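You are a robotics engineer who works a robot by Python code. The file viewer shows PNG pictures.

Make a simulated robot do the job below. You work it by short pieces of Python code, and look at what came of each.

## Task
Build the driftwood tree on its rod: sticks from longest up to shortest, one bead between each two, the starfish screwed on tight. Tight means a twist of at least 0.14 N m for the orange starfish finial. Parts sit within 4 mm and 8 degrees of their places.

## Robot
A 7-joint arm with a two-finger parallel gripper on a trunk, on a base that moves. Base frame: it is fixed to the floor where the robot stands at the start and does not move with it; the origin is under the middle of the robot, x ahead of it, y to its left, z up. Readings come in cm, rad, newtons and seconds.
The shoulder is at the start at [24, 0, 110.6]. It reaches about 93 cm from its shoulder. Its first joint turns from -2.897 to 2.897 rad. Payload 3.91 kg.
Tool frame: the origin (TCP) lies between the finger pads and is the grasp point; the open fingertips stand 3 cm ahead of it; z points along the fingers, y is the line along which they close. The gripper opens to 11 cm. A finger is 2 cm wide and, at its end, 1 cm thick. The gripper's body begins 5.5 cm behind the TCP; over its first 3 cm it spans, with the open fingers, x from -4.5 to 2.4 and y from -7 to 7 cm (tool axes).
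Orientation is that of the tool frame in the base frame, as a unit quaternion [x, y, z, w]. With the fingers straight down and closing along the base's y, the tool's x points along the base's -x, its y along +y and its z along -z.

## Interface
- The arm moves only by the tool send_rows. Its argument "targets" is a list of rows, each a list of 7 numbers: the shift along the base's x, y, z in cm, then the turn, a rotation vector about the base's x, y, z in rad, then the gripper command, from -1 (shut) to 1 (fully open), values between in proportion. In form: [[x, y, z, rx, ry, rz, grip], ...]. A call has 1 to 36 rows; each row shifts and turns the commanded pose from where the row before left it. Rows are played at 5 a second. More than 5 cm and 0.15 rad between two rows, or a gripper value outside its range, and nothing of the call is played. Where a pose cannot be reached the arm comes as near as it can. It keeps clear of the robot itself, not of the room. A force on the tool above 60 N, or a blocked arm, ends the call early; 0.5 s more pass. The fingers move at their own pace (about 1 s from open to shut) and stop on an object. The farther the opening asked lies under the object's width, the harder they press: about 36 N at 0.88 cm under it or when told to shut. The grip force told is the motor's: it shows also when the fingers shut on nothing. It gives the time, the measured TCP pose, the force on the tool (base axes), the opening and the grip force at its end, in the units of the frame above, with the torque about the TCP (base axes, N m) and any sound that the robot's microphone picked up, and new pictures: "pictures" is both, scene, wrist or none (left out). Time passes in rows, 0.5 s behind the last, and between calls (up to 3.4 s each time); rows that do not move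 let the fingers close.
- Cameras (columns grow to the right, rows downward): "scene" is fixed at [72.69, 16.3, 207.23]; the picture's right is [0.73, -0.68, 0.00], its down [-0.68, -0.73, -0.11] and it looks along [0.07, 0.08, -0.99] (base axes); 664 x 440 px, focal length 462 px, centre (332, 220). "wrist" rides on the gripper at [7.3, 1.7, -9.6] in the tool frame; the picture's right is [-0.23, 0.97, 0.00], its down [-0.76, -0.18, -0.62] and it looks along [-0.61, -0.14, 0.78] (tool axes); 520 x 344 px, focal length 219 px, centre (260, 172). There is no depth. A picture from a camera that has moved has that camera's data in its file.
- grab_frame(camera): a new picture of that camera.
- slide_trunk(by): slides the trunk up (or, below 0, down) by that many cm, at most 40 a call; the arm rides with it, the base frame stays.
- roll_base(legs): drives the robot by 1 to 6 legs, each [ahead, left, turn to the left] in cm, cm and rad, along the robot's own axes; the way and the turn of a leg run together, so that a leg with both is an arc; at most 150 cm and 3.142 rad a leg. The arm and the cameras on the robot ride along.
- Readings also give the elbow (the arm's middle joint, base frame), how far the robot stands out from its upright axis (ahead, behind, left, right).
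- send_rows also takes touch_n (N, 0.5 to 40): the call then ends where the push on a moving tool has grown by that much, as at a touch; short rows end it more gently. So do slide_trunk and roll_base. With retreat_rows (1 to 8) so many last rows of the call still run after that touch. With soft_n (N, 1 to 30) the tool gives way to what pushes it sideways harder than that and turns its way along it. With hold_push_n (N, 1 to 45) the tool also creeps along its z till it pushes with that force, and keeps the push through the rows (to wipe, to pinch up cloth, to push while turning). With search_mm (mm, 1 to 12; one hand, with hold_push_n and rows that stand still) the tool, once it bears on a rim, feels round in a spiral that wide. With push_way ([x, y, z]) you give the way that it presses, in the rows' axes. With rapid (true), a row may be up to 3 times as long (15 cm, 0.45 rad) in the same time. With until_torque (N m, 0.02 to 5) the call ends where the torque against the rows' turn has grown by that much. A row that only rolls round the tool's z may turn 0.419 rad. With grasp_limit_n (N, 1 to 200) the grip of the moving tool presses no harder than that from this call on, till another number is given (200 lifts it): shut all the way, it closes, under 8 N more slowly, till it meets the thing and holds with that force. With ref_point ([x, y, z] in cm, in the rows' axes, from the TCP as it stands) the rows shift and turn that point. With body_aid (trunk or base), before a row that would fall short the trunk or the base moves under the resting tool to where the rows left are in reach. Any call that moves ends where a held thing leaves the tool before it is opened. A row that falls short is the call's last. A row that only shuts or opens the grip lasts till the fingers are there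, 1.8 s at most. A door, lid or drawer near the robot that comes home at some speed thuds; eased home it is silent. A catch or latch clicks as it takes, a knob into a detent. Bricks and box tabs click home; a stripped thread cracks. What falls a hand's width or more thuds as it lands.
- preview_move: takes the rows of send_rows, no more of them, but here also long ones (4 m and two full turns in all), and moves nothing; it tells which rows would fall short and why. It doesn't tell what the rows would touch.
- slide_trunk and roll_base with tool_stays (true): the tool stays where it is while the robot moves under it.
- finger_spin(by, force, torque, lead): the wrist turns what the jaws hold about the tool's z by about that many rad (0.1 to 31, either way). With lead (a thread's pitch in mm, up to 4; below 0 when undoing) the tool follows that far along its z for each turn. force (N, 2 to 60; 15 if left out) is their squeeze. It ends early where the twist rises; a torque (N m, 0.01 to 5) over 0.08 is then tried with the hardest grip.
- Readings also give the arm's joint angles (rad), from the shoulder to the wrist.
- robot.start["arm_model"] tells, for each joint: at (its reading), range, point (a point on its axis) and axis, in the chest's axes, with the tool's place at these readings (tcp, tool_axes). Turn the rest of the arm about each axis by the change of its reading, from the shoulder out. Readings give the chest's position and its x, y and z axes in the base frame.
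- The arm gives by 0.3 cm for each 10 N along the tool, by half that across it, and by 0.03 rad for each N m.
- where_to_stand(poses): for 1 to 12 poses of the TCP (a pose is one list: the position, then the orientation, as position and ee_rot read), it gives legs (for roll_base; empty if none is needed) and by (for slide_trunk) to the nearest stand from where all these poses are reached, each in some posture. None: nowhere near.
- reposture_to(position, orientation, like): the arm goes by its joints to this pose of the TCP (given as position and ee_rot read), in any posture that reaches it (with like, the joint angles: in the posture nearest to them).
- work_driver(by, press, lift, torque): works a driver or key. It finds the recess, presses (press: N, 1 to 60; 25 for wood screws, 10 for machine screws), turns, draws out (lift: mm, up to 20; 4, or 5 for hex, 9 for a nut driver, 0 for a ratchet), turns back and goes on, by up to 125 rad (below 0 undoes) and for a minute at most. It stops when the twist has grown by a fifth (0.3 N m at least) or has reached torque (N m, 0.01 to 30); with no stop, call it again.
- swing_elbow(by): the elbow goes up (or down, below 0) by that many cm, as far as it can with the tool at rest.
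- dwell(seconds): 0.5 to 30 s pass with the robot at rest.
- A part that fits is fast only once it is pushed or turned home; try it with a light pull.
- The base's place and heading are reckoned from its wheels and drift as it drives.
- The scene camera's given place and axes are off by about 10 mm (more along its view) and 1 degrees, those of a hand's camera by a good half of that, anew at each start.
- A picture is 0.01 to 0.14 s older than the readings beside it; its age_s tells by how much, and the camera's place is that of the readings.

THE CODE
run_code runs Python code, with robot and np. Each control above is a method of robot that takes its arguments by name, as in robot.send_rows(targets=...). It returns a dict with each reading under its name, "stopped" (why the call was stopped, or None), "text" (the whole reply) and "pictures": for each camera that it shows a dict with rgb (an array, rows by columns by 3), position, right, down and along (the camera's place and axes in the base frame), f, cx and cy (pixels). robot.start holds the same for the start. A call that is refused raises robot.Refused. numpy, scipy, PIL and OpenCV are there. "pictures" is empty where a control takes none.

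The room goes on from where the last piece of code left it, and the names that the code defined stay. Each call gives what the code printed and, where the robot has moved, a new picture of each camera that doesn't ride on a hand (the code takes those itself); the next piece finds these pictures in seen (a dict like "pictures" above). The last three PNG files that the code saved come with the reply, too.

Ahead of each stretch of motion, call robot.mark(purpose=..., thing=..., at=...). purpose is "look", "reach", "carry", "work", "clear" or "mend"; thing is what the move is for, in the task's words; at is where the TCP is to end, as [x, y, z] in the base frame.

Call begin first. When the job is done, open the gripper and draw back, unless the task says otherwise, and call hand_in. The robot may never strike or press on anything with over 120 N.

Request:
begin()

```text
The code runs in /workdir/runs/start0.
clock: 0.0
position: [43.62, -36.86, 111.83]
ee_rot: [0.0, 1.0, 0.0, 0.001]
contact_force: [0.9, -0.3, 0.7]
ft_torque: [0.01, 0.01, 0.02]
opening: 11.02
gripper_force: 0.0
joint angles: [2.016, 1.679, -1.052, 1.92, 1.874, -2.011, 0.002]
elbow: [11.23, -33.34, 116.29]
trunk travel left (down, up): [-62.1, 6.2]
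robot x, y, heading: [0.05, -0.21, 0.003]
stands out: [48.1, 34.0, 34.0, 43.8]
chest position: [14.0, 0.01, 110.61]
chest axes: [[1.0, 0.0, 0.0], [0.0, 1.0, 0.0], [0.0, 0.0, 1.0]]
at 0 s; pictures: scene
```

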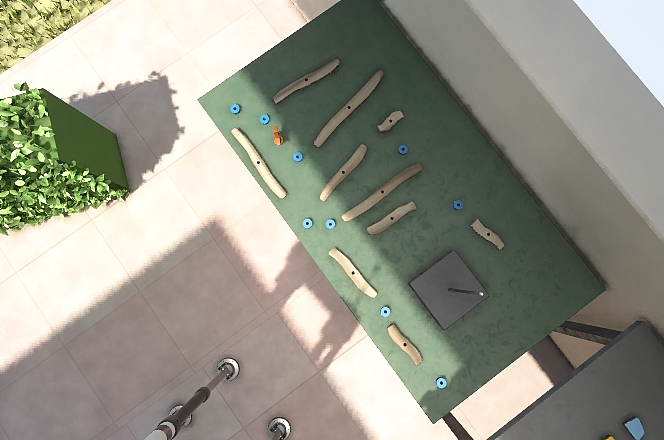

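```python
import numpy as np, json
from PIL import Image
s=robot.start
for k,v in s.items():
    if k!='pictures': print(k, v)
print(s['pictures'].keys())
for k,p in s['pictures'].items():
    print({a:b for a,b in p.items() if a!='rgb'})
im=Image.fromarray(s['pictures']['scene']['rgb'])
im.crop((190,40,450,260)).resize((1300,1100),Image.BICUBIC).save('a.png')
im.crop((300,180,560,420)).resize((1300,1200),Image.BICUBIC).save('b.png')
r=robot.grab_frame(camera='wrist')
print(r['text'])
p=r['pictures']['wrist']
print({a:b for a,b in p.items() if a!='rgb'})
Image.fromarray(p['rgb']).resize((1040,688),Image.BICUBIC).save('c.png')
```

```text
stopped None
text clock: 0.0
position: [43.62, -36.86, 111.83]
ee_rot: [0.0, 1.0, 0.0, 0.001]
contact_force: [0.9, -0.3, 0.7]
ft_torque: [0.01, 0.01, 0.02]
opening: 11.02
gripper_force: 0.0
joint angles: [2.016, 1.679, -1.052, 1.92, 1.874, -2.011, 0.002]
elbow: [11.23, -33.34, 116.29]
trunk travel left (down, up): [-62.1, 6.2]
robot x, y, heading: [0.05, -0.21, 0.003]
stands out: [48.1, 34.0, 34.0, 43.8]
chest position: [14.0, 0.01, 110.61]
chest axes: [[1.0, 0.0, 0.0], [0.0, 1.0, 0.0], [0.0, 0.0, 1.0]]
clock 0.0
position [43.62, -36.86, 111.83]
ee_rot [0.0, 1.0, 0.0, 0.001]
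contact_force [0.9, -0.3, 0.7]
ft_torque [0.01, 0.01, 0.02]
opening 11.02
gripper_force 0.0
joint angles [2.016, 1.679, -1.052, 1.92, 1.874, -2.011, 0.002]
elbow [11.23, -33.34, 116.29]
trunk travel left (down, up) [-62.1, 6.2]
robot x, y, heading [0.05, -0.21, 0.003]
stands out [48.1, 34.0, 34.0, 43.8]
chest position [14.0, 0.01, 110.61]
chest axes [[1.0, 0.0, 0.0], [0.0, 1.0, 0.0], [0.0, 0.0, 1.0]]
arm_model {'at': [2.01586, 1.67936, -1.05261, 1.92039, 1.87413, -2.0101, 0.0014], 'range': [[-2.86234, 2.86234], [-1.15192, 2.16421], [-2.56563, 2.56563], [0.03491, 2.56563], [-2.86234, 2.86234], [-2.00713, 2.00713], [-3.00197, 3.00197]], 'point': [[10.0, 0.0, 10.0], [10.0, 0.0, 0.0], [5.38, -9.69, 1.17], [-2.56, -33.45, 5.64], [7.42, -36.8, 11.49], [29.57, -36.77, 21.91], [29.57, -36.77, 14.91]], 'axis': [[0.0, 0.0, -1.0], [-0.9026, 0.4306, 0.0], [-0.428, -0.8972, 0.1083], [-0.4065, 0.2982, 0.8636], [0.9049, 0.0013, 0.4255], [0.0015, -1.0, 0.0], [0.0003, 0.0, -1.0]], 'slides': [False, False, False, False, False, False, False], 'tcp': [29.58, -36.77, 1.41], 'tool_axes': [[-1.0, 0.0, -0.0003], [0.0, 1.0, 0.0], [0.0003, 0.0, -1.0]]}
dict_keys(['scene', 'wrist'])
{'position': array([ 72.69,  16.3 , 207.23]), 'right': array([ 0.7301, -0.6834,  0.    ]), 'down': array([-0.6794, -0.7258, -0.1078]), 'along': array([ 0.0737,  0.0787, -0.9942]), 'f': 462.5, 'cx': 332.0, 'cy': 220.0, 'age_s': 0.028}
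{'position': array([ 36.35, -35.07, 121.54]), 'right': array([ 0.2266,  0.9739, -0.001 ]), 'down': array([ 0.7614, -0.1765,  0.6237]), 'along': array([ 0.6073, -0.1421, -0.7817]), 'f': 219.2, 'cx': 260.0, 'cy': 172.0, 'age_s': 0.024}
taken
{'position': array([ 36.35, -35.07, 121.54]), 'right': array([ 0.2266,  0.9739, -0.001 ]), 'down': array([ 0.7614, -0.1765,  0.6237]), 'along': array([ 0.6073, -0.1421, -0.7817]), 'f': 219.2, 'cx': 260.0, 'cy': 172.0, 'age_s': 0.024}
at 0 s; pictures: a.png, b.png, c.png
```

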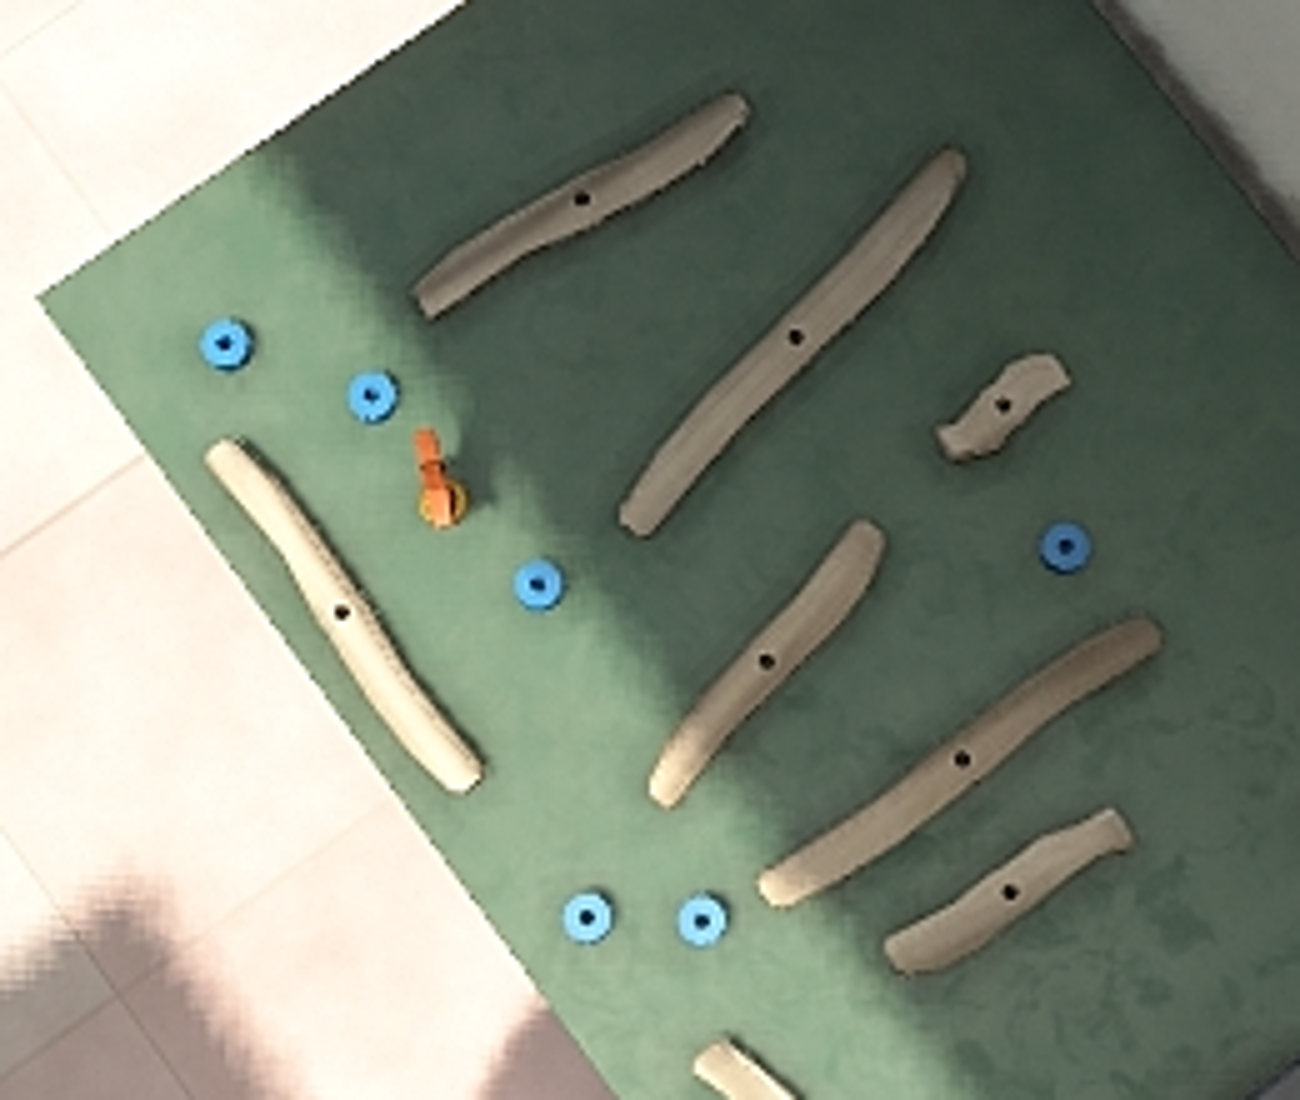

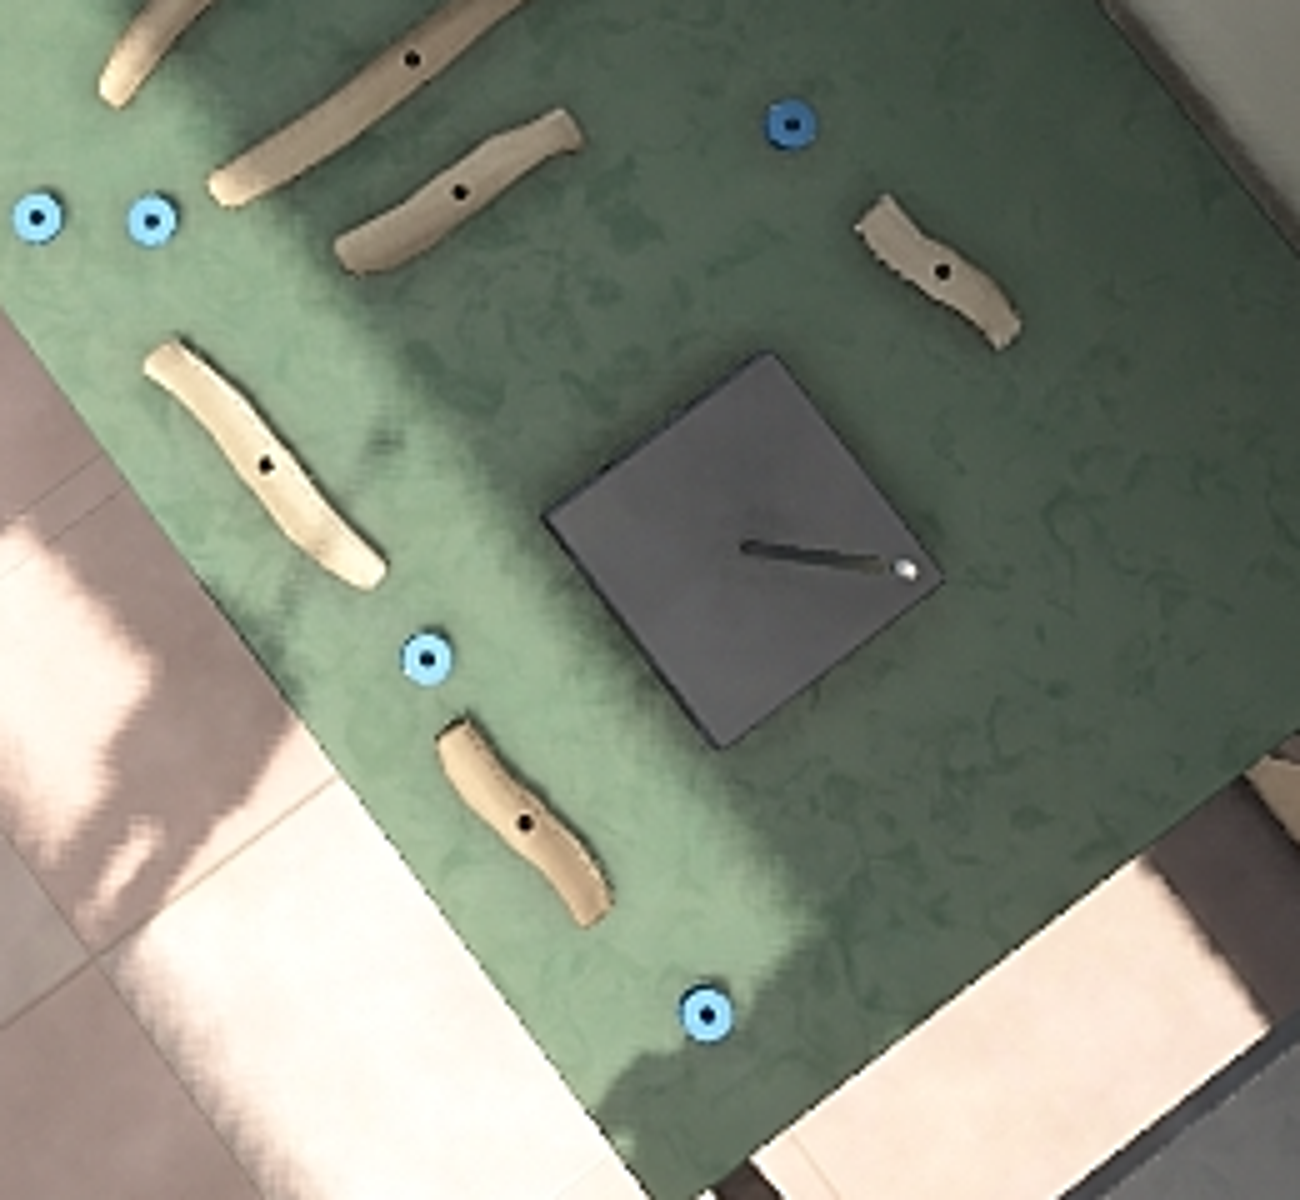

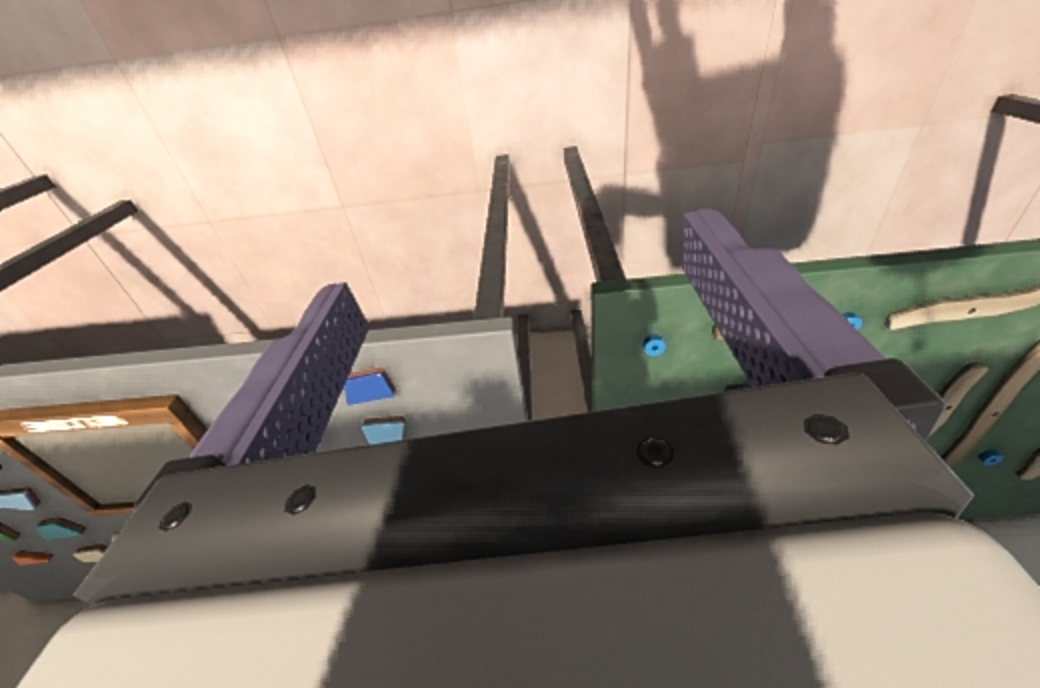

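```python
import cv2
from scipy.spatial.transform import Rotation as Rot
S0=robot.start['pictures']['scene']; W0=p
def ray(c,u,v):
    d=np.array(c['along'])+np.array(c['right'])*(u-c['cx'])/c['f']+np.array(c['down'])*(v-c['cy'])/c['f']
    return np.array(c['position'],float), d/np.linalg.norm(d)
def onz(c,u,v,z):
    o,d=ray(c,u,v); return o+d*(z-o[2])/d[2]
def proj(c,P):
    q=np.array(P,float)-c['position']; z=q@c['along']
    return np.array([c['cx']+c['f']*(q@c['right'])/z, c['cy']+c['f']*(q@c['down'])/z])
def tri(obs):
    A=np.zeros((3,3));b=np.zeros(3)
    for c,u,v in obs:
        o,d=ray(c,u,v);M=np.eye(3)-np.outer(d,d);A+=M;b+=M@o
    P=np.linalg.solve(A,b)
    return P,[np.round(proj(c,P)-[u,v],1) for c,u,v in obs]
print(tri([(S0,441.4,383),(W0,327.3,172.8)]))
print(tri([(S0,353.2,273),(W0,485.5,155.3)]))
print(tri([(S0,385.5,311.7),(W0,425.5,161)]))
print(tri([(S0,392,218.4),(W0,473.5,204)]))
print(tri([(S0,382.4,191.8),(W0,498,206.5)]))
print(tri([(S0,403,149.4),(W0,495.5,229)]))
print(tri([(S0,432,423),(W0,297.5,146)]))
Image.fromarray(W0['rgb']).crop((280,100,520,280)).resize((1440,1080),Image.BICUBIC).save('c.png')
fr=[robot.grab_frame(camera='scene')['pictures']['scene'] for i in range(8)]
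print([np.abs(f['rgb'].astype(float)-fr[0]['rgb']).mean() for f in fr])
avg=np.mean([f['rgb'] for f in fr],0)
im=Image.fromarray(avg.astype(np.uint8))
im.crop((255,110,305,165)).resize((1000,1100),Image.BICUBIC).save('a.png')
im.crop((435,270,495,310)).resize((1200,800),Image.BICUBIC).save('b.png')
```

```text
(array([ 73.69952188, -26.21893734,  78.45191277]), [array([1.1, 0.3]), array([ 0.8, -0.8])])
(array([76.97020105, 11.26776964, 77.86231816]), [array([ 2.4, -0.1]), array([ 2.7, -2.2])])
(array([75.94839011, -2.376896  , 77.66916455]), [array([1.4, 0. ]), array([ 1.3, -1.2])])
(array([95.41620077, 14.86434361, 77.6348311 ]), [array([2.3, 0.1]), array([ 2.1, -1.5])])
(array([98.61472262, 22.34648973, 77.4534639 ]), [array([1.7, 0. ]), array([ 1.6, -1.1])])
(array([111.69922636,  27.23654969,  76.68438875]), [array([1.8, 0.1]), array([ 1.5, -1. ])])
(array([ 64.60527743, -32.37275324,  77.56577154]), [array([1.7, 0.6]), array([ 1.4, -1.4])])
[np.float64(0.0), np.float64(0.7698840817816721), np.float64(0.7704499817451624), np.float64(0.7703164932457102), np.float64(0.7684875867104782), np.float64(0.7708972252646952), np.float64(0.7689679171230376), np.float64(0.7689918765972983)]
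at 0 s; pictures: c.png, a.png, b.png
```

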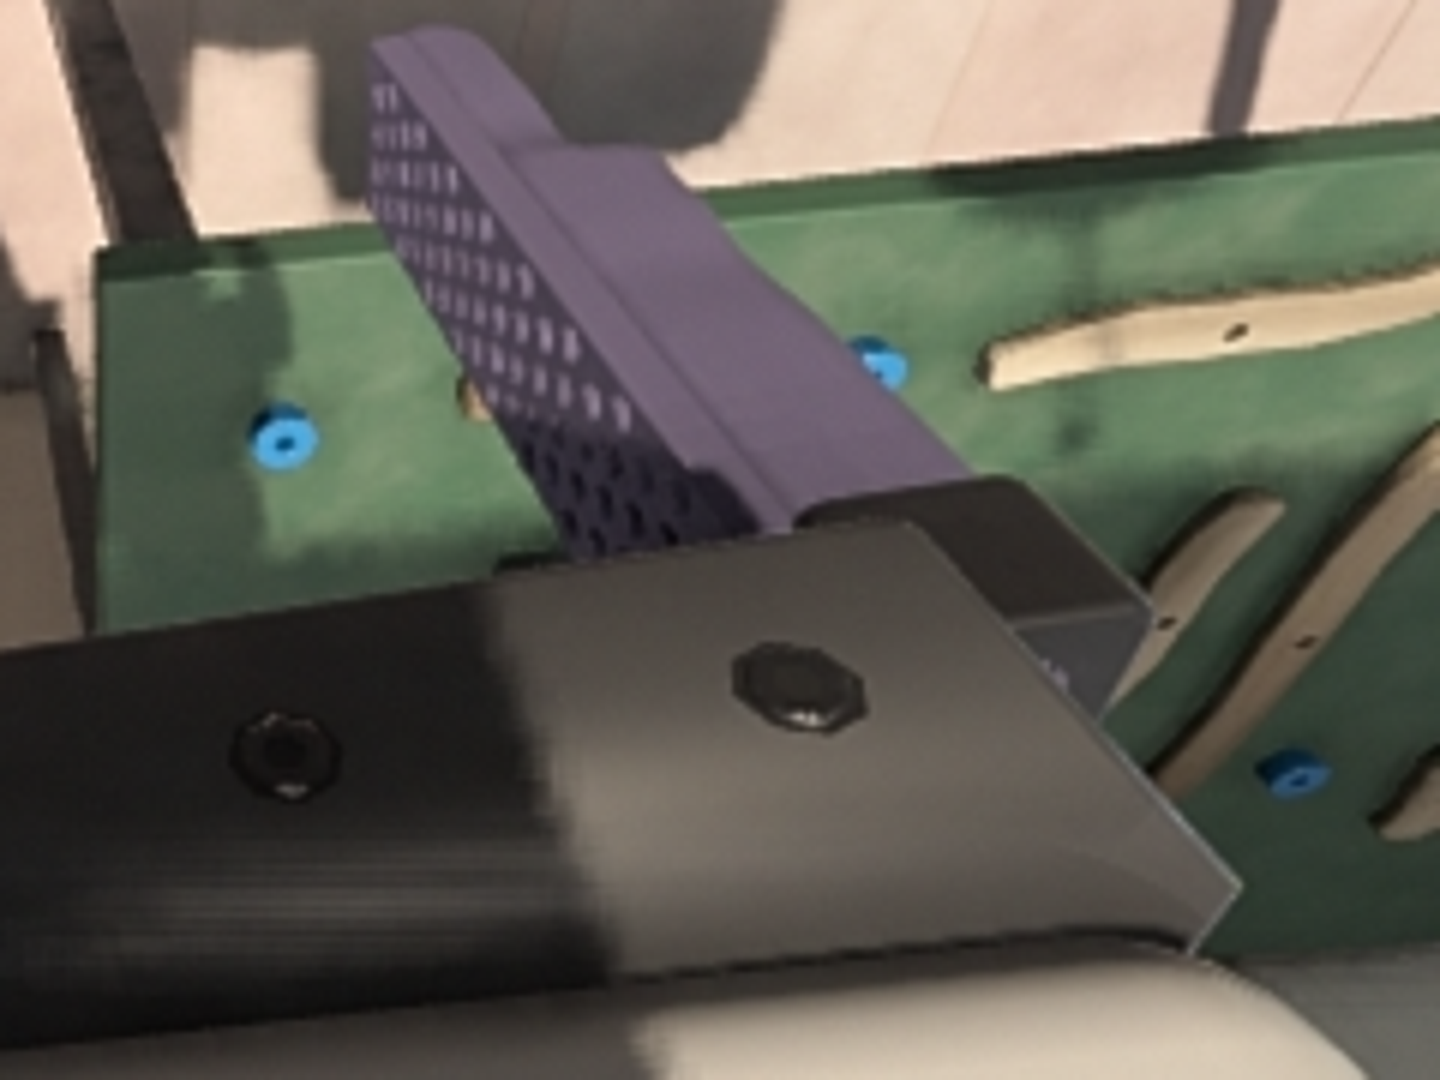

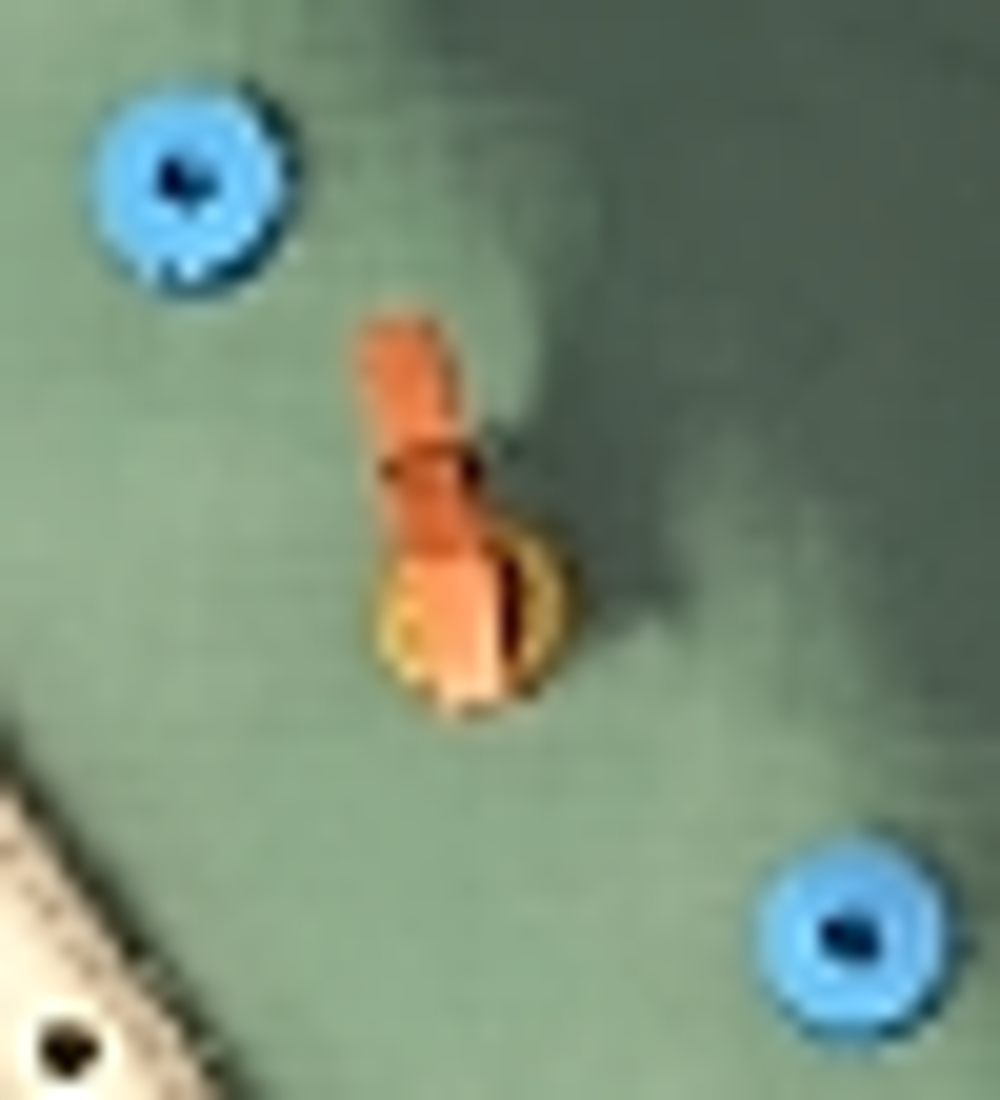

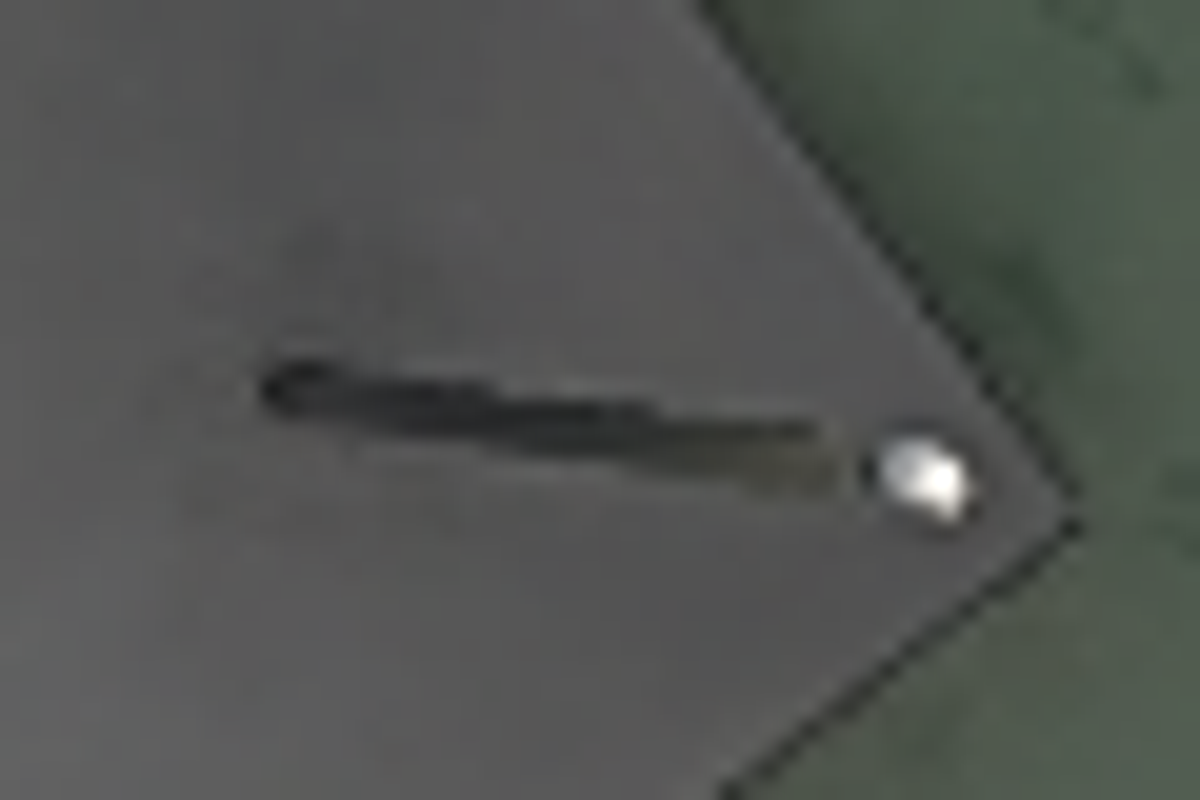

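```python
SA=dict(S0); SA['rgb']=avg.astype(np.uint8)
g=avg.mean(2)
def darkc(g,u,v,r=3):
    u0,v0=int(round(u)),int(round(v))
    sub=g[v0-r:v0+r+1,u0-r:u0+r+1]
    yy,xx=np.mgrid[-r:r+1,-r:r+1]
    m=(xx**2+yy**2<=r*r)
    ref=np.percentile(sub[m],70)
    w=np.clip(ref*0.9-sub,0,None)*m
    return np.array([u0+(w*xx).sum()/w.sum(), v0+(w*yy).sum()/w.sum()])
st0=dict(A=((306,79.5),(275,100.5),(338.5,60.5)),B=((349,107),(316,145.5),(381,70)),C=((390.3,120.5),(379,129),(402.5,112.5)),
 D=((258,162),(233.5,129),(284,196.5)),E=((343,172),(322.5,200.5),(364,144.5)),F=((382,191.5),(342.5,218.5),(421.5,166)),
 G=((391.7,218),(368,232),(415,205)),H=((353,272.7),(331.5,250.5),(375.5,296)),I=((488.3,234),(474,221.5),(502.5,247.5)),J=((404.7,344.3),(390,325.5),(420,364)))
bd0=[(234.7,108.5),(264,118.7),(297.2,156.5),(402.7,149),(307,223),(330,224),(458,204.5),(385.2,311.5),(441.2,382.7)]
stpx={};bdpx=[]
for k,(c,a,b) in st0.items():
    cc=darkc(g,*c); stpx[k]=cc
    P=onz(S0,*cc,77.6);A=onz(S0,*a,77.6);B=onz(S0,*b,77.6)
    print(k,cc.round(2),P.round(1),'len',np.linalg.norm(A-B).round(1),'ang',np.degrees(np.arctan2(*(B-A)[[1,0]])).round(1),A.round(1),B.round(1))
for c in bd0:
    cc=darkc(g,*c); bdpx.append(cc); print(cc.round(2),onz(S0,*cc,77.6).round(1))
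print('finial',onz(S0,278.3,140.3,77.6))
for c in [(408.6,283.3),(453.3,250.2),(488.7,295.5),(444,329.7)]: print('base',onz(S0,*c,78))
rb=onz(S0,449.3,289.1,78);print('rod base',rb)
o,d=ray(S0,480.8,293.5)
t=((rb-o)[:2]@d[:2])/(d[:2]@d[:2]);print('rod top',o+t*d)
for c in [(197.5,99),(432,423),(607,290),(345,0),(381,0)]: print('table',onz(S0,*c,76.5))
```

```text
A [305.79  79.17] [104.9  61.9  77.6] len 22.1 ang -9.8 [94.1 63.3 77.6] [115.8  59.6  77.6]
B [348.66 106.94] [108.3  47.3  77.6] len 29.5 ang 7.0 [93.6 45.4 77.6] [122.9  49.   77.6]
C [390.23 120.61] [114.3  36.1  77.6] len 8.4 ang -7.5 [110.2  36.6  77.6] [118.6  35.5  77.6]
D [258.01 161.99] [78.3 53.2 77.6] len 24.6 ang -96.2 [79.6 65.2 77.6] [76.9 40.8 77.6]
E [342.99 171.94] [94.  34.5 77.6] len 20.1 ang 10.7 [84.1 32.5 77.6] [103.9  36.2  77.6]
F [381.99 191.4 ] [98.2 22.8 77.6] len 27.2 ang -9.4 [84.8 24.8 77.6] [111.6  20.4  77.6]
G [391.61 218.1 ] [94.9 15.5 77.6] len 15.4 ang -13.3 [87.4 17.2 77.6] [102.4  13.6  77.6]
H [352.67 272.6 ] [76.4 11.9 77.6] len 17.5 ang -89.0 [76.3 20.4 77.6] [76.6  2.9 77.6]
I [488.08 233.89] [111.6  -6.3  77.6] len 10.7 ang -86.5 [111.2  -1.1  77.6] [111.9 -11.7  77.6]
J [404.76 344.01] [ 73.5 -12.   77.6] len 13.1 ang -95.1 [74.  -5.7 77.6] [ 72.8 -18.7  77.6]
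[234.39 108.19] [83.9 69.6 77.6]
[263.72 118.65] [88.  61.5 77.6]
[297.05 156.42] [87.5 46.8 77.6]
[402.7  148.81] [111.1  27.7  77.6]
[306.89 223.01] [76.6 30.8 77.6]
[329.91 223.8 ] [81.1 26.2 77.6]
[458.02 204.48] [111.4   5.4  77.6]
[384.98 311.33] [75.6 -1.9 77.6]
[441.02 382.57] [ 73.6 -26.1  77.6]
finial [86.77498108 53.91800869 77.6       ]
base [85.70764749 -0.84038481 78.        ]
base [101.19132393  -2.79311447  78.        ]
base [ 99.53208608 -18.35452165  78.        ]
base [ 84.01365219 -16.51481559  78.        ]
rod base [92.81859185 -9.67420325 78.        ]
rod top [ 92.93428187  -9.5837193  105.18069323]
table [77.98481815 79.54387745 76.5       ]
table [ 64.32515467 -32.35487674  76.5       ]
table [125.08279639 -40.29877663  76.5       ]
table [130.5591996   72.41404822  76.5       ]
table [138.43822554  65.03899505  76.5       ]
at 0 s; pictures: none, as the robot has not moved
```

```python
AM=robot.start['arm_model']
q_at=np.array(AM['at']);QR=np.array(AM['range']);JP=np.array(AM['point']);JA=np.array(AM['axis']);JA/=np.linalg.norm(JA,axis=1)[:,None]
T0=np.array(AM['tcp']);R0=np.array(AM['tool_axes']).T
def rotm(a,t):
    K=np.array([[0,-a[2],a[1]],[a[2],0,-a[0]],[-a[1],a[0],0]]);return np.eye(3)+np.sin(t)*K+(1-np.cos(t))*K@K
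def fk(q,ch=(np.zeros(3),np.eye(3))):
    R=ch[1].copy();t=np.array(ch[0],float);pts=[];axs=[]
    for i in range(7):
        pts.append(R@JP[i]+t);axs.append(R@JA[i])
        Ri=rotm(JA[i],q[i]-q_at[i]); t=t+R@(JP[i]-Ri@JP[i]); R=R@Ri
    return R@T0+t,R@R0,np.array(pts),np.array(axs)
def Rtool(head,tilt):
    # camera on top; head: direction in which the fingers point, tilt from straight down
    h=np.radians(head);t=np.radians(tilt)
    f=np.array([np.cos(h),np.sin(h),0]);up=np.array([0,0,1.])
    z=f*np.sin(t)-up*np.cos(t);x=f*np.cos(t)+up*np.sin(t)
    return np.c_[x,np.cross(z,x),z]
print(fk(q_at,(np.array([14,0,110.61]),np.eye(3)))[:2])
print(fk(np.zeros(7)))
r=robot.preview_move(targets=[[10,0,0,0,-0.8,0,1]])
print(r)
def pose7(P,R): return list(map(float,P))+list(map(float,Rot.from_matrix(R).as_quat()))
CORN=np.array([-1,0,3.])
poses=[]
for P,h in [((108.3,47.3),7),((104.9,61.9),-10),((114.3,36.1),-7),((78.3,53.2),84),((76.4,11.9),-89),((111.6,-6.3),-86),((73.5,-12),-95),((73.6,-26.1),-60),((83.9,69.6),50),((92.8,-9.6),-97)]:
    R=Rtool(h,50);poses.append(pose7(np.array([*P,76.7])-R@CORN,R))
R=Rtool(-97,50);poses.append(pose7(np.array([92.8,-9.6,108])-R@CORN,R))
R=Rtool(-97,0);poses.append(pose7(np.array([92.8,-9.6,114]),R))
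print(robot.where_to_stand(poses=poses))
```

```text
(array([ 43.58, -36.77, 112.02]), array([[-1.e+00,  0.e+00,  3.e-04],
       [ 0.e+00,  1.e+00,  0.e+00],
       [-3.e-04,  0.e+00, -1.e+00]]))
(array([ 1.00045272e+01,  1.50173889e-03, -9.24945005e+01]), array([[-1.00000000e+00,  2.71414600e-04, -8.15696118e-05],
       [ 2.71411705e-04,  9.99999963e-01,  3.56475970e-05],
       [ 8.15792840e-05,  3.56254550e-05, -1.00000004e+00]]), array([[ 1.00000000e+01,  0.00000000e+00,  1.00000000e+01],
       [ 1.00000000e+01,  0.00000000e+00,  0.00000000e+00],
       [ 9.99996766e+00,  2.50187325e-03, -1.07985830e+01],
       [ 1.35275509e+01, -7.08198718e-04, -3.60001354e+01],
       [ 1.00017004e+01,  3.11090090e-03, -4.75159404e+01],
       [ 1.00023493e+01,  7.69068047e-04, -7.19944982e+01],
       [ 9.99967834e+00,  1.02211117e-03, -7.89944977e+01]]), array([[ 0.00000000e+00,  0.00000000e+00, -1.00000000e+00],
       [-6.91897050e-05, -9.99999998e-01,  0.00000000e+00],
       [-4.43427098e-05,  2.15232420e-05, -9.99999999e-01],
       [-5.56292848e-05, -9.99999998e-01,  1.36418413e-05],
       [-1.46462440e-04, -2.12442019e-05, -9.99999989e-01],
       [-1.71415832e-04, -9.99999985e-01, -3.60836121e-05],
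       [-8.15696081e-05,  3.56475954e-05, -9.99999996e-01]]))
{'stopped': None, 'text': 'every row is in reach', 'every row is in reach': '', 'pictures': {}}
{'stopped': None, 'text': 'legs: [[30.0, 22.5, 0.0]]\nby: 0.0', 'legs': [[30.0, 22.5, 0.0]], 'by': 0.0, 'pictures': {}}
at 0 s; pictures: scene
```

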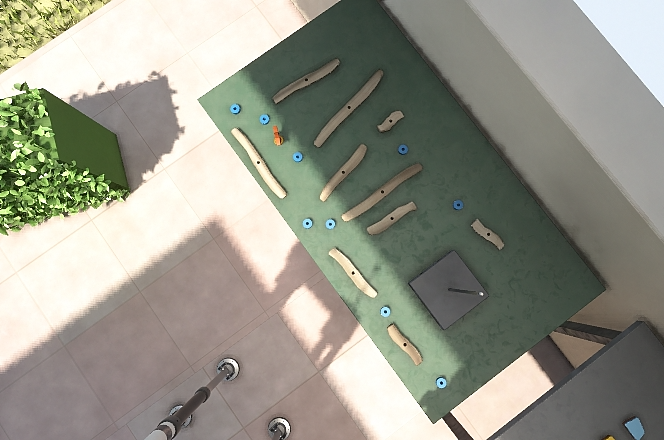

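```python
def Rz(a): return np.array([[np.cos(a),-np.sin(a),0],[np.sin(a),np.cos(a),0],[0,0,1]])
def Ry(a): return np.array([[np.cos(a),0,np.sin(a)],[0,1,0],[-np.sin(a),0,np.cos(a)]])
RT0=np.diag([-1.,1,-1])
def wrap(a): return (a+np.pi)%(2*np.pi)-np.pi
def zyz(M,sgn):
    # M=Rz(-a)Ry(-b)Rz(-c)
    b=np.arccos(np.clip(M[2,2],-1,1))*sgn; s=np.sin(-b)
    if abs(s)<1e-9: return 0,b,0
    al=np.arctan2(M[1,2]/s,M[0,2]/s);ga=np.arctan2(M[2,1]/s,-M[2,0]/s)
    return -al,b,-ga
E0=np.array([3.527,0,-36.]);F0=np.array([-3.527,0,-36.]);LL=np.linalg.norm(E0)
def ik(P,R,sw,S,hd=0,s6=1,s2=1):
    # sw: swivel, 0 = elbow up, +90 = elbow on the right, -90 = on the left
    Hm=Rz(hd);P=Hm.T@(np.array(P)-S);R=Hm.T@R
    W=P-20.5*R[:,2];d=np.linalg.norm(W)
    if d>2*LL-0.1: return None
    q4=2*np.arccos(d/2/LL)+2*np.arctan2(3.527,36)
    w0=E0+Ry(-q4)@F0;a0=w0/d;b0=E0-a0*(E0@a0);b0/=np.linalg.norm(b0)
    a=W/d;up=np.array([0,0,1.])-a*a[2];up/=np.linalg.norm(up);rt=np.cross(a,up)
    b=up*np.cos(np.radians(sw))+rt*np.sin(np.radians(sw))
    M=np.c_[a,b,np.cross(a,b)]@np.c_[a0,b0,np.cross(a0,b0)].T
    q1,q2,q3=zyz(M,s2)
    q5,q6,q7=zyz((M@Ry(-q4)).T@R@RT0.T,s6)
    return np.array([q1,q2,q3,q4,q5,q6,q7]),Hm@(M@E0)+S
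def marg(q): return np.minimum(q-QR[:,0],QR[:,1]-q)
S=np.array([24,0,110.61])
for sw in (60,70,80,90): print(ik([43.58,-36.77,112.02],RT0,sw,S,s6=-1))
np.set_printoptions(precision=2,suppress=True,linewidth=200)
items=dict(B=((108.3,47.3),7),F=((98.2,22.8),-9),D=((78.3,53.2),84),A=((104.9,61.9),-10),E=((94,34.5),11),H=((76.4,11.9),-89),G=((94.9,15.5),-13),J=((73.5,-12),-95),I=((111.6,-6.3),-86),C=((114.3,36.1),-7))
def show(S,name,P,h,z=76.7,tilt=50):
    R=Rtool(h,tilt);T=np.array([*P,z])-R@CORN
    for sw in (50,80,-80,-50):
        o=[ik(T,R,sw,S,s6=s) for s in (1,-1)]
        if o[0] is None: print(name,'out');return
        print(name,h,sw,o[0][0],o[1][0][4:],'elb',o[0][1].round(0),marg(o[0][0]).min().round(2),marg(o[1][0]).min().round(2))
S=np.array([50,20,110.6])
for k,(P,h) in items.items(): show(S,k,P,h)
for h in (-97,-50,-7):
    for z in (78,108): show(S,'rod%d'%z,(92.8,-9.6),h,z)
```

```text
(array([ 2.23222652,  2.2516726 , -1.40587588,  1.92012271,  2.26274527,
       -1.47506526, -0.28809944]), array([  9.78716548, -23.92314548, 133.72099683]))
(array([ 2.19676148,  2.11172164, -1.32601003,  1.92012271,  2.15920089,
       -1.58975728, -0.20271049]), array([  8.95047146, -26.65729051, 129.88019155]))
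(array([ 2.1517263 ,  1.97452483, -1.24629015,  1.92012271,  2.06487164,
       -1.71230759, -0.12888551]), array([  8.86851394, -29.14008617, 125.78673339]))
(array([ 2.09761502,  1.84101753, -1.16396486,  1.92012271,  1.9776278 ,
       -1.84101753, -0.06536207]), array([  9.54378316, -31.29609398, 121.565     ]))
B 7 50 [ 0.1   1.81 -2.31  1.75 -2.53  0.99  2.12] [ 0.61 -0.99 -1.02] elb [ 86.  19. 117.] 0.26 0.26
B 7 80 [ 0.32  1.47 -1.96  1.75 -2.69  1.19  1.73] [ 0.45 -1.19 -1.41] elb [ 85.  12. 106.] 0.17 0.61
B 7 -80 [-1.42  1.47  1.96  1.75  2.54  0.56 -1.06] [-0.6  -0.56  2.08] elb [ 59.  55. 106.] 0.32 0.61
B 7 -50 [-1.2   1.81  2.31  1.75  2.96  0.39 -1.89] [-0.18 -0.39  1.25] elb [ 65.  52. 117.] -0.09 0.26
F -9 50 [ 0.64  1.88 -2.37  2.28 -2.8   1.23  2.33] [ 0.34 -1.23 -0.81] elb [ 80.   1. 119.] 0.06 0.2
F -9 80 [ 0.94  1.5  -2.11  2.28 -2.89  1.37  1.86] [ 0.25 -1.37 -1.28] elb [ 74.  -7. 106.] -0.03 0.28
F -9 -80 [-1.29  1.5   2.11  2.28  2.94  0.86 -1.44] [-0.2  -0.86  1.7 ] elb [ 63.  54. 106.] -0.08 0.28
F -9 -50 [-1.    1.88  2.37  2.28 -3.13  0.82 -2.08] [ 0.01 -0.82  1.06] elb [ 71.  48. 119.] -0.27 0.2
D 84 50 [ 0.28  1.88 -2.37  2.3   2.78  0.42  1.98] [-0.36 -0.42 -1.16] elb [ 84.  13. 119.] 0.08 0.19
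D 84 80 [ 0.58  1.5  -2.12  2.3  -2.65  0.46  0.82] [ 0.5  -0.46 -2.32] elb [ 82.   3. 106.] 0.22 0.26
D 84 -80 [-1.66  1.5   2.12  2.3   2.69  1.78 -2.25] [-0.45 -1.78  0.89] elb [ 50.  56. 106.] 0.17 0.23
D 84 -50 [-1.37  1.88  2.37  2.3   2.45  1.51 -2.66] [-0.7  -1.51  0.49] elb [ 60.  54. 119.] 0.19 0.19
A -10 50 [-0.38  1.71 -2.31  1.31 -2.11  1.24  2.15] [ 1.03 -1.24 -0.99] elb [ 82.  36. 113.] 0.26 0.26
A -10 80 [-0.22  1.44 -1.89  1.31 -2.48  1.47  1.94] [ 0.66 -1.47 -1.21] elb [ 84.  31. 105.] 0.38 0.53
A -10 -80 [-1.52  1.44  1.89  1.31  0.99  0.47  0.81] [-2.15 -0.47 -2.33] elb [ 55.  55. 105.] 0.68 0.67
A -10 -50 [-1.36  1.71  2.31  1.31 -0.13  0.33  1.57] [ 3.01 -0.33 -1.58] elb [ 60.  55. 113.] 0.26 -0.15
E 11 50 [ 0.44  1.88 -2.39  2.35 -2.91  1.2   2.3 ] [ 0.23 -1.2  -0.84] elb [ 83.   7. 119.] -0.05 0.18
E 11 80 [ 0.75  1.5  -2.14  2.35 -2.96  1.31  1.8 ] [ 0.18 -1.31 -1.34] elb [ 78.  -2. 106.] -0.1 0.22
E 11 -80 [-1.54  1.5   2.14  2.35  2.99  1.   -1.56] [-0.15 -1.    1.58] elb [ 54.  56. 106.] -0.13 0.22
E 11 -50 [-1.23  1.88  2.39  2.35  3.12  0.96 -2.14] [-0.02 -0.96  1.  ] elb [ 64.  52. 119.] -0.26 0.18
H -89 50 [ 0.5   1.88 -2.4   2.39 -1.75  1.63 -2.9 ] [ 1.39 -1.63  0.25] elb [ 82.   5. 119.] 0.11 0.16
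H -89 80 [ 0.82  1.51 -2.17  2.39 -2.    2.1  -3.05] [ 1.15 -2.1   0.1 ] elb [ 77.  -4. 106.] -0.09 -0.09
H -89 -80 [-1.5   1.51  2.17  2.39  1.26  0.6   1.1 ] [-1.88 -0.6  -2.04] elb [ 55.  56. 106.] 0.18 0.18
H -89 -50 [-1.18  1.88  2.4   2.39  0.21  0.23  2.01] [-2.94 -0.23 -1.13] elb [ 65.  52. 119.] 0.16 -0.07
G -13 50 [ 0.86  1.88 -2.4   2.38 -2.92  1.23  2.31] [ 0.22 -1.23 -0.83] elb [ 75.  -5. 119.] -0.06 0.17
G -13 80 [ 1.18  1.51 -2.16  2.38 -2.98  1.33  1.82] [ 0.17 -1.33 -1.32] elb [ 66. -12. 106.] -0.11 0.19
G -13 -80 [-1.14  1.51  2.16  2.38  3.02  1.01 -1.57] [-0.12 -1.01  1.58] elb [ 68.  51. 106.] -0.16 0.19
G -13 -50 [-0.82  1.88  2.4   2.38  3.14  0.98 -2.15] [-0.   -0.98  1.  ] elb [ 76.  44. 119.] -0.28 0.17
J -95 50 [ 1.37  1.88 -2.39  2.35 -2.32  1.6   2.82] [ 0.82 -1.6  -0.32] elb [ 59. -14. 119.] 0.18 0.18
J -95 80 [ 1.68  1.5  -2.15  2.35 -2.6   1.91  2.44] [ 0.54 -1.91 -0.7 ] elb [ 49. -16. 106.] 0.1 0.1
J -95 -80 [-0.61  1.5   2.15  2.35  2.43  0.39 -0.48] [-0.71 -0.39  2.67] elb [ 81.  38. 106.] 0.21 0.21
J -95 -50 [-0.3   1.88  2.39  2.35 -2.62  0.32 -1.98] [ 0.52 -0.32  1.16] elb [ 84.  28. 119.] 0.18 0.18
I -86 50 [ 0.59  1.68 -2.31  1.19 -1.95  1.4   2.25] [ 1.2 -1.4 -0.9] elb [ 81.   2. 112.] 0.26 0.26
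I -86 80 [ 0.74  1.43 -1.87  1.19 -2.38  1.64  2.08] [ 0.77 -1.64 -1.06] elb [ 79.  -1. 104.] 0.36 0.36
I -86 -80 [-0.44  1.43  1.87  1.19  0.71  0.72  1.26] [-2.43 -0.72 -1.88] elb [ 84.  32. 104.] 0.69 0.43
I -86 -50 [-0.3   1.68  2.31  1.19 -0.08  0.63  1.7 ] [ 3.07 -0.63 -1.44] elb [ 85.  28. 112.] 0.26 -0.2
C -7 50 [ 0.25  1.8  -2.31  1.67 -2.47  0.99  2.1 ] [ 0.67 -0.99 -1.04] elb [ 85.  14. 116.] 0.26 0.26
C -7 80 [ 0.45  1.47 -1.94  1.67 -2.66  1.21  1.74] [ 0.48 -1.21 -1.41] elb [ 83.   7. 106.] 0.21 0.63
C -7 -80 [-1.19  1.47  1.94  1.67  2.41  0.48 -0.9 ] [-0.73 -0.48  2.24] elb [ 66.  52. 106.] 0.45 0.63
C -7 -50 [-0.99  1.8   2.31  1.67  2.94  0.29 -1.84] [-0.2  -0.29  1.3 ] elb [ 72.  48. 116.] -0.08 0.26
rod78 -97 50 [ 0.95  1.85 -2.29  1.83 -1.97  1.55  2.63] [ 1.17 -1.55 -0.51] elb [ 73.  -7. 118.] 0.27 0.27
rod78 -97 80 [ 1.17  1.49 -1.95  1.83 -2.33  1.89  2.41] [ 0.81 -1.89 -0.73] elb [ 67. -12. 107.] 0.11 0.11
rod78 -97 -80 [-0.63  1.49  1.95  1.83  1.02  0.52  0.95] [-2.12 -0.52 -2.19] elb [ 81.  38. 107.] 0.62 0.62
rod78 -97 -50 [-0.41  1.85  2.29  1.83 -0.16  0.33  1.89] [ 2.98 -0.33 -1.25] elb [ 83.  32. 118.] 0.27 -0.12
rod108 -97 50 [ 1.23  2.29 -1.77  1.87 -1.61  1.74  2.2 ] [ 1.53 -1.74 -0.94] elb [ 62.  -5. 134.] -0.13 -0.13
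rod108 -97 80 [ 1.25  1.87 -1.44  1.87 -1.97  2.15  2.1 ] [ 1.18 -2.15 -1.04] elb [ 64. -11. 122.] -0.15 -0.15
rod108 -97 -80 [-0.71  1.87  1.44  1.87  0.73  0.86  0.7 ] [-2.41 -0.86 -2.45] elb [ 78.  40. 122.] 0.29 0.29
rod108 -97 -50 [-0.69  2.29  1.77  1.87  0.02  0.7   1.25] [-3.13 -0.7  -1.89] elb [ 73.  35. 134.] -0.13 -0.26
rod78 -50 50 [ 1.28  1.9  -2.32  2.19 -2.69  1.18  2.29] [ 0.45 -1.18 -0.85] elb [ 63. -13. 120.] 0.17 0.25
rod78 -50 80 [ 1.54  1.52 -2.04  2.19 -2.8   1.37  1.85] [ 0.34 -1.37 -1.3 ] elb [ 54. -16. 107.] 0.06 0.38
rod78 -50 -80 [-0.59  1.52  2.04  2.19  2.81  0.76 -1.33] [-0.33 -0.76  1.82] elb [ 82.  37. 107.] 0.05 0.38
rod78 -50 -50 [-0.33  1.9   2.32  2.19  3.1   0.67 -2.03] [-0.04 -0.67  1.12] elb [ 84.  29. 120.] -0.24 0.25
rod108 -50 50 [ 1.75  2.34 -1.5   2.23 -1.86  1.07  1.69] [ 1.28 -1.07 -1.45] elb [ 49.  -6. 136.] -0.17 -0.17
rod108 -50 80 [ 1.66  1.88 -1.31  2.23 -2.05  1.51  1.51] [ 1.1  -1.51 -1.63] elb [ 50. -14. 122.] 0.29 0.29
rod108 -50 -80 [-0.71  1.88  1.31  2.23  1.82  0.94 -0.9 ] [-1.32 -0.94  2.24] elb [ 78.  40. 122.] 0.29 0.29
rod108 -50 -50 [-0.8   2.34  1.5   2.23  1.69  0.48 -1.03] [-1.46 -0.48  2.11] elb [ 70.  36. 136.] -0.17 -0.17
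rod78 -7 50 [ 1.61  1.89 -2.31  2.13  3.02  0.42  1.98] [-0.12 -0.42 -1.16] elb [ 51. -15. 120.] -0.16 0.25
rod78 -7 80 [ 1.86  1.51 -2.02  2.13 -2.6   0.53  0.97] [ 0.54 -0.53 -2.18] elb [ 43. -15. 107.] 0.26 0.44
rod78 -7 -80 [-0.22  1.51  2.02  2.13  2.7   1.56 -2.01] [-0.44 -1.56  1.13] elb [ 86.  25. 107.] 0.16 0.44
rod78 -7 -50 [ 0.04  1.89  2.31  2.13  2.49  1.32 -2.4 ] [-0.65 -1.32  0.74] elb [ 85.  16. 120.] 0.25 0.25
rod108 -7 50 [ 2.04  2.33 -1.55  2.17 -1.2   0.32  0.36] [ 1.95 -0.32 -2.78] elb [ 41.  -5. 136.] -0.17 -0.17
rod108 -7 80 [ 1.97  1.88 -1.34  2.17 -1.58  0.78  0.52] [ 1.56 -0.78 -2.62] elb [ 40. -13. 122.] 0.29 0.29
rod108 -7 -80 [-0.33  1.88  1.34  2.17  2.06  1.72 -1.68] [-1.09 -1.72  1.46] elb [ 83.  28. 122.] 0.29 0.29
rod108 -7 -50 [-0.4   2.33  1.55  2.17  1.82  1.29 -1.85] [-1.32 -1.29  1.29] elb [ 75.  27. 136.] -0.17 -0.17
at 0 s; pictures: none, as the robot has not moved
```

```python
im.crop((100,300,400,440)).resize((1500,700),Image.BICUBIC).save('a.png')
for c in [(228,369),(278,428),(180,415),(130,190)]: print(onz(S0,*c,0))
print(proj(S0,[0,0,0]),proj(S0,[24,0,110]),proj(S0,[24,0,130]),proj(S0,[34,0,25]))
def best(S,P,h,z=76.7,tilt=50):
    R=Rtool(h,tilt);T=np.array([*P,z])-R@CORN;out=[]
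    for sw in range(40,101,10):
        o=ik(T,R,sw,S,s6=-1)
        out.append(-9 if o is None else marg(o[0]).min())
    return np.array(out)
for S in ([46,22,110.6],[48,26,110.6],[46,22,116],[46,26,105]):
    S=np.array(S,float);print(S)
    for k,(P,h) in items.items(): print(k,best(S,P,h))
    for z in (78,108): print('rod',best(S,(92.8,-9.6),-40,z))
    for h in (-120,-90,-60,-30,0): print('fin',h,best(S,(86.8,53.9),h,80,0),best(S,(92.8,-9.6),h,110,0))
```

```text
[10.39 16.01  0.  ]
[  9.67 -17.07   0.  ]
[-17.54  15.76   0.  ]
[ 30.47 105.36   0.  ]
[234.74 413.82] [209.02 499.09] [175.01 562.39] [287.31 370.9 ]
[ 46.   22.  110.6]
B [0.11 0.26 0.39 0.51 0.63 0.74 0.81]
F [0.1  0.22 0.33 0.39 0.39 0.39 0.39]
D [ 0.09  0.21  0.31  0.34  0.34  0.12 -0.05]
A [0.1  0.26 0.4  0.55 0.61 0.55 0.51]
E [0.08 0.2  0.3  0.3  0.3  0.3  0.3 ]
H [ 0.07  0.19  0.21  0.06 -0.08 -0.22 -0.34]
G [0.08 0.2  0.3  0.3  0.3  0.3  0.3 ]
J [0.09 0.21 0.31 0.23 0.14 0.06 0.  ]
I [0.1  0.26 0.41 0.53 0.47 0.42 0.38]
C [0.11 0.26 0.39 0.52 0.65 0.76 0.8 ]
rod [0.13 0.26 0.37 0.47 0.49 0.49 0.49]
rod [-0.32 -0.17 -0.01  0.14  0.29  0.44  0.45]
fin -120 [0.07 0.18 0.3  0.42 0.55 0.52 0.39] [-0.23 -0.13 -0.03  0.08  0.19  0.14  0.03]
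fin -90 [0.08 0.18 0.3  0.42 0.55 0.52 0.39] [-0.22 -0.13 -0.02  0.08  0.19  0.14  0.03]
fin -60 [0.08 0.19 0.3  0.42 0.55 0.52 0.39] [-0.22 -0.12 -0.02  0.08  0.19  0.14  0.03]
fin -30 [0.09 0.19 0.3  0.43 0.55 0.53 0.4 ] [-0.21 -0.12 -0.02  0.09  0.19  0.14  0.03]
fin 0 [0.09 0.2  0.31 0.43 0.55 0.53 0.4 ] [-0.22 -0.12 -0.1  -0.12 -0.07 -0.04 -0.02]
[ 48.   26.  110.6]
B [0.12 0.25 0.38 0.5  0.6  0.7  0.77]
F [0.09 0.21 0.31 0.32 0.32 0.32 0.32]
D [ 0.07  0.19  0.24  0.24  0.24  0.03 -0.14]
A [0.11 0.26 0.4  0.53 0.55 0.49 0.44]
E [0.06 0.18 0.22 0.22 0.22 0.22 0.22]
H [ 0.06  0.17  0.19  0.05 -0.08 -0.21 -0.32]
G [0.07 0.19 0.26 0.26 0.26 0.26 0.26]
J [0.09 0.21 0.32 0.3  0.22 0.15 0.1 ]
I [0.1  0.26 0.41 0.55 0.49 0.44 0.39]
C [0.11 0.26 0.39 0.51 0.63 0.74 0.8 ]
rod [0.13 0.26 0.38 0.48 0.51 0.51 0.51]
rod [-0.31 -0.16 -0.01  0.14  0.29  0.44  0.47]
fin -120 [0.03 0.15 0.27 0.4  0.54 0.52 0.38] [-0.22 -0.12 -0.02  0.08  0.19  0.14  0.03]
fin -90 [0.04 0.15 0.27 0.4  0.54 0.52 0.38] [-0.21 -0.11 -0.02  0.09  0.19  0.14  0.03]
fin -60 [0.04 0.15 0.28 0.41 0.54 0.52 0.38] [-0.2  -0.11 -0.01  0.09  0.19  0.13  0.03]
fin -30 [0.05 0.16 0.28 0.41 0.54 0.52 0.39] [-0.2  -0.11 -0.01  0.09  0.19  0.13  0.03]
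fin 0 [0.05 0.16 0.28 0.41 0.54 0.52 0.39] [-0.2  -0.11 -0.01 -0.07 -0.11 -0.14 -0.12]
[ 46.  22. 116.]
B [0.06 0.2  0.33 0.45 0.57 0.68 0.79]
F [0.01 0.13 0.23 0.32 0.4  0.47 0.48]
D [ 0.    0.12  0.22  0.3   0.38  0.12 -0.09]
A [0.07 0.22 0.36 0.51 0.65 0.63 0.59]
E [-0.    0.11  0.2   0.29  0.36  0.4   0.4 ]
H [-0.01  0.09  0.19  0.11 -0.03 -0.15 -0.25]
G [-0.01  0.11  0.2   0.29  0.36  0.39  0.39]
J [0.   0.12 0.22 0.27 0.19 0.13 0.08]
I [0.07 0.23 0.39 0.55 0.56 0.52 0.49]
C [0.06 0.21 0.34 0.47 0.59 0.71 0.83]
rod [0.05 0.17 0.28 0.38 0.47 0.55 0.57]
rod [-0.26 -0.11  0.04  0.19  0.35  0.4   0.4 ]
fin -120 [0.17 0.27 0.38 0.5  0.62 0.59 0.46] [-0.18 -0.08  0.03  0.14  0.25  0.21  0.1 ]
fin -90 [0.18 0.27 0.38 0.5  0.62 0.59 0.47] [-0.18 -0.08  0.03  0.14  0.26  0.21  0.1 ]
fin -60 [0.17 0.28 0.39 0.5  0.62 0.59 0.47] [-0.17 -0.07  0.04  0.15  0.26  0.21  0.1 ]
fin -30 [0.17 0.28 0.39 0.5  0.63 0.59 0.47] [-0.17 -0.07  0.04  0.15  0.26  0.21  0.1 ]
fin 0 [0.17 0.29 0.39 0.51 0.63 0.59 0.47] [-0.17 -0.07 -0.14 -0.08 -0.04 -0.01  0.01]
[ 46.  26. 105.]
B [0.15 0.25 0.37 0.49 0.62 0.75 0.76]
F [0.06 0.18 0.31 0.31 0.31 0.31 0.31]
D [ 0.05  0.17  0.22  0.22  0.09 -0.05 -0.12]
A [0.16 0.31 0.43 0.53 0.54 0.47 0.41]
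E [0.05 0.17 0.2  0.2  0.2  0.2  0.2 ]
H [ 0.04  0.16  0.17  0.02 -0.13 -0.27 -0.39]
G [0.05 0.17 0.24 0.24 0.24 0.24 0.24]
J [0.06 0.18 0.31 0.28 0.18 0.09 0.02]
I [0.12 0.29 0.45 0.52 0.46 0.4  0.36]
C [0.17 0.28 0.39 0.5  0.63 0.75 0.76]
rod [0.07 0.18 0.31 0.44 0.5  0.5  0.5 ]
rod [-0.35 -0.21 -0.06  0.08  0.23  0.36  0.5 ]
fin -120 [-0.05  0.07  0.2   0.33  0.47  0.45  0.32] [-0.22 -0.14 -0.06  0.03  0.12  0.05 -0.03]
fin -90 [-0.04  0.08  0.2   0.34  0.47  0.45  0.32] [-0.21 -0.13 -0.05  0.04  0.12  0.05 -0.03]
fin -60 [-0.04  0.08  0.21  0.34  0.47  0.45  0.32] [-0.2  -0.13 -0.05  0.04  0.12  0.05 -0.03]
fin -30 [-0.03  0.08  0.21  0.34  0.47  0.45  0.32] [-0.2  -0.13 -0.05  0.04  0.12  0.05 -0.03]
fin 0 [-0.03  0.09  0.21  0.34  0.48  0.45  0.32] [-0.21 -0.13 -0.05  0.   -0.03 -0.06 -0.08]
at 0 s; pictures: a.png
```

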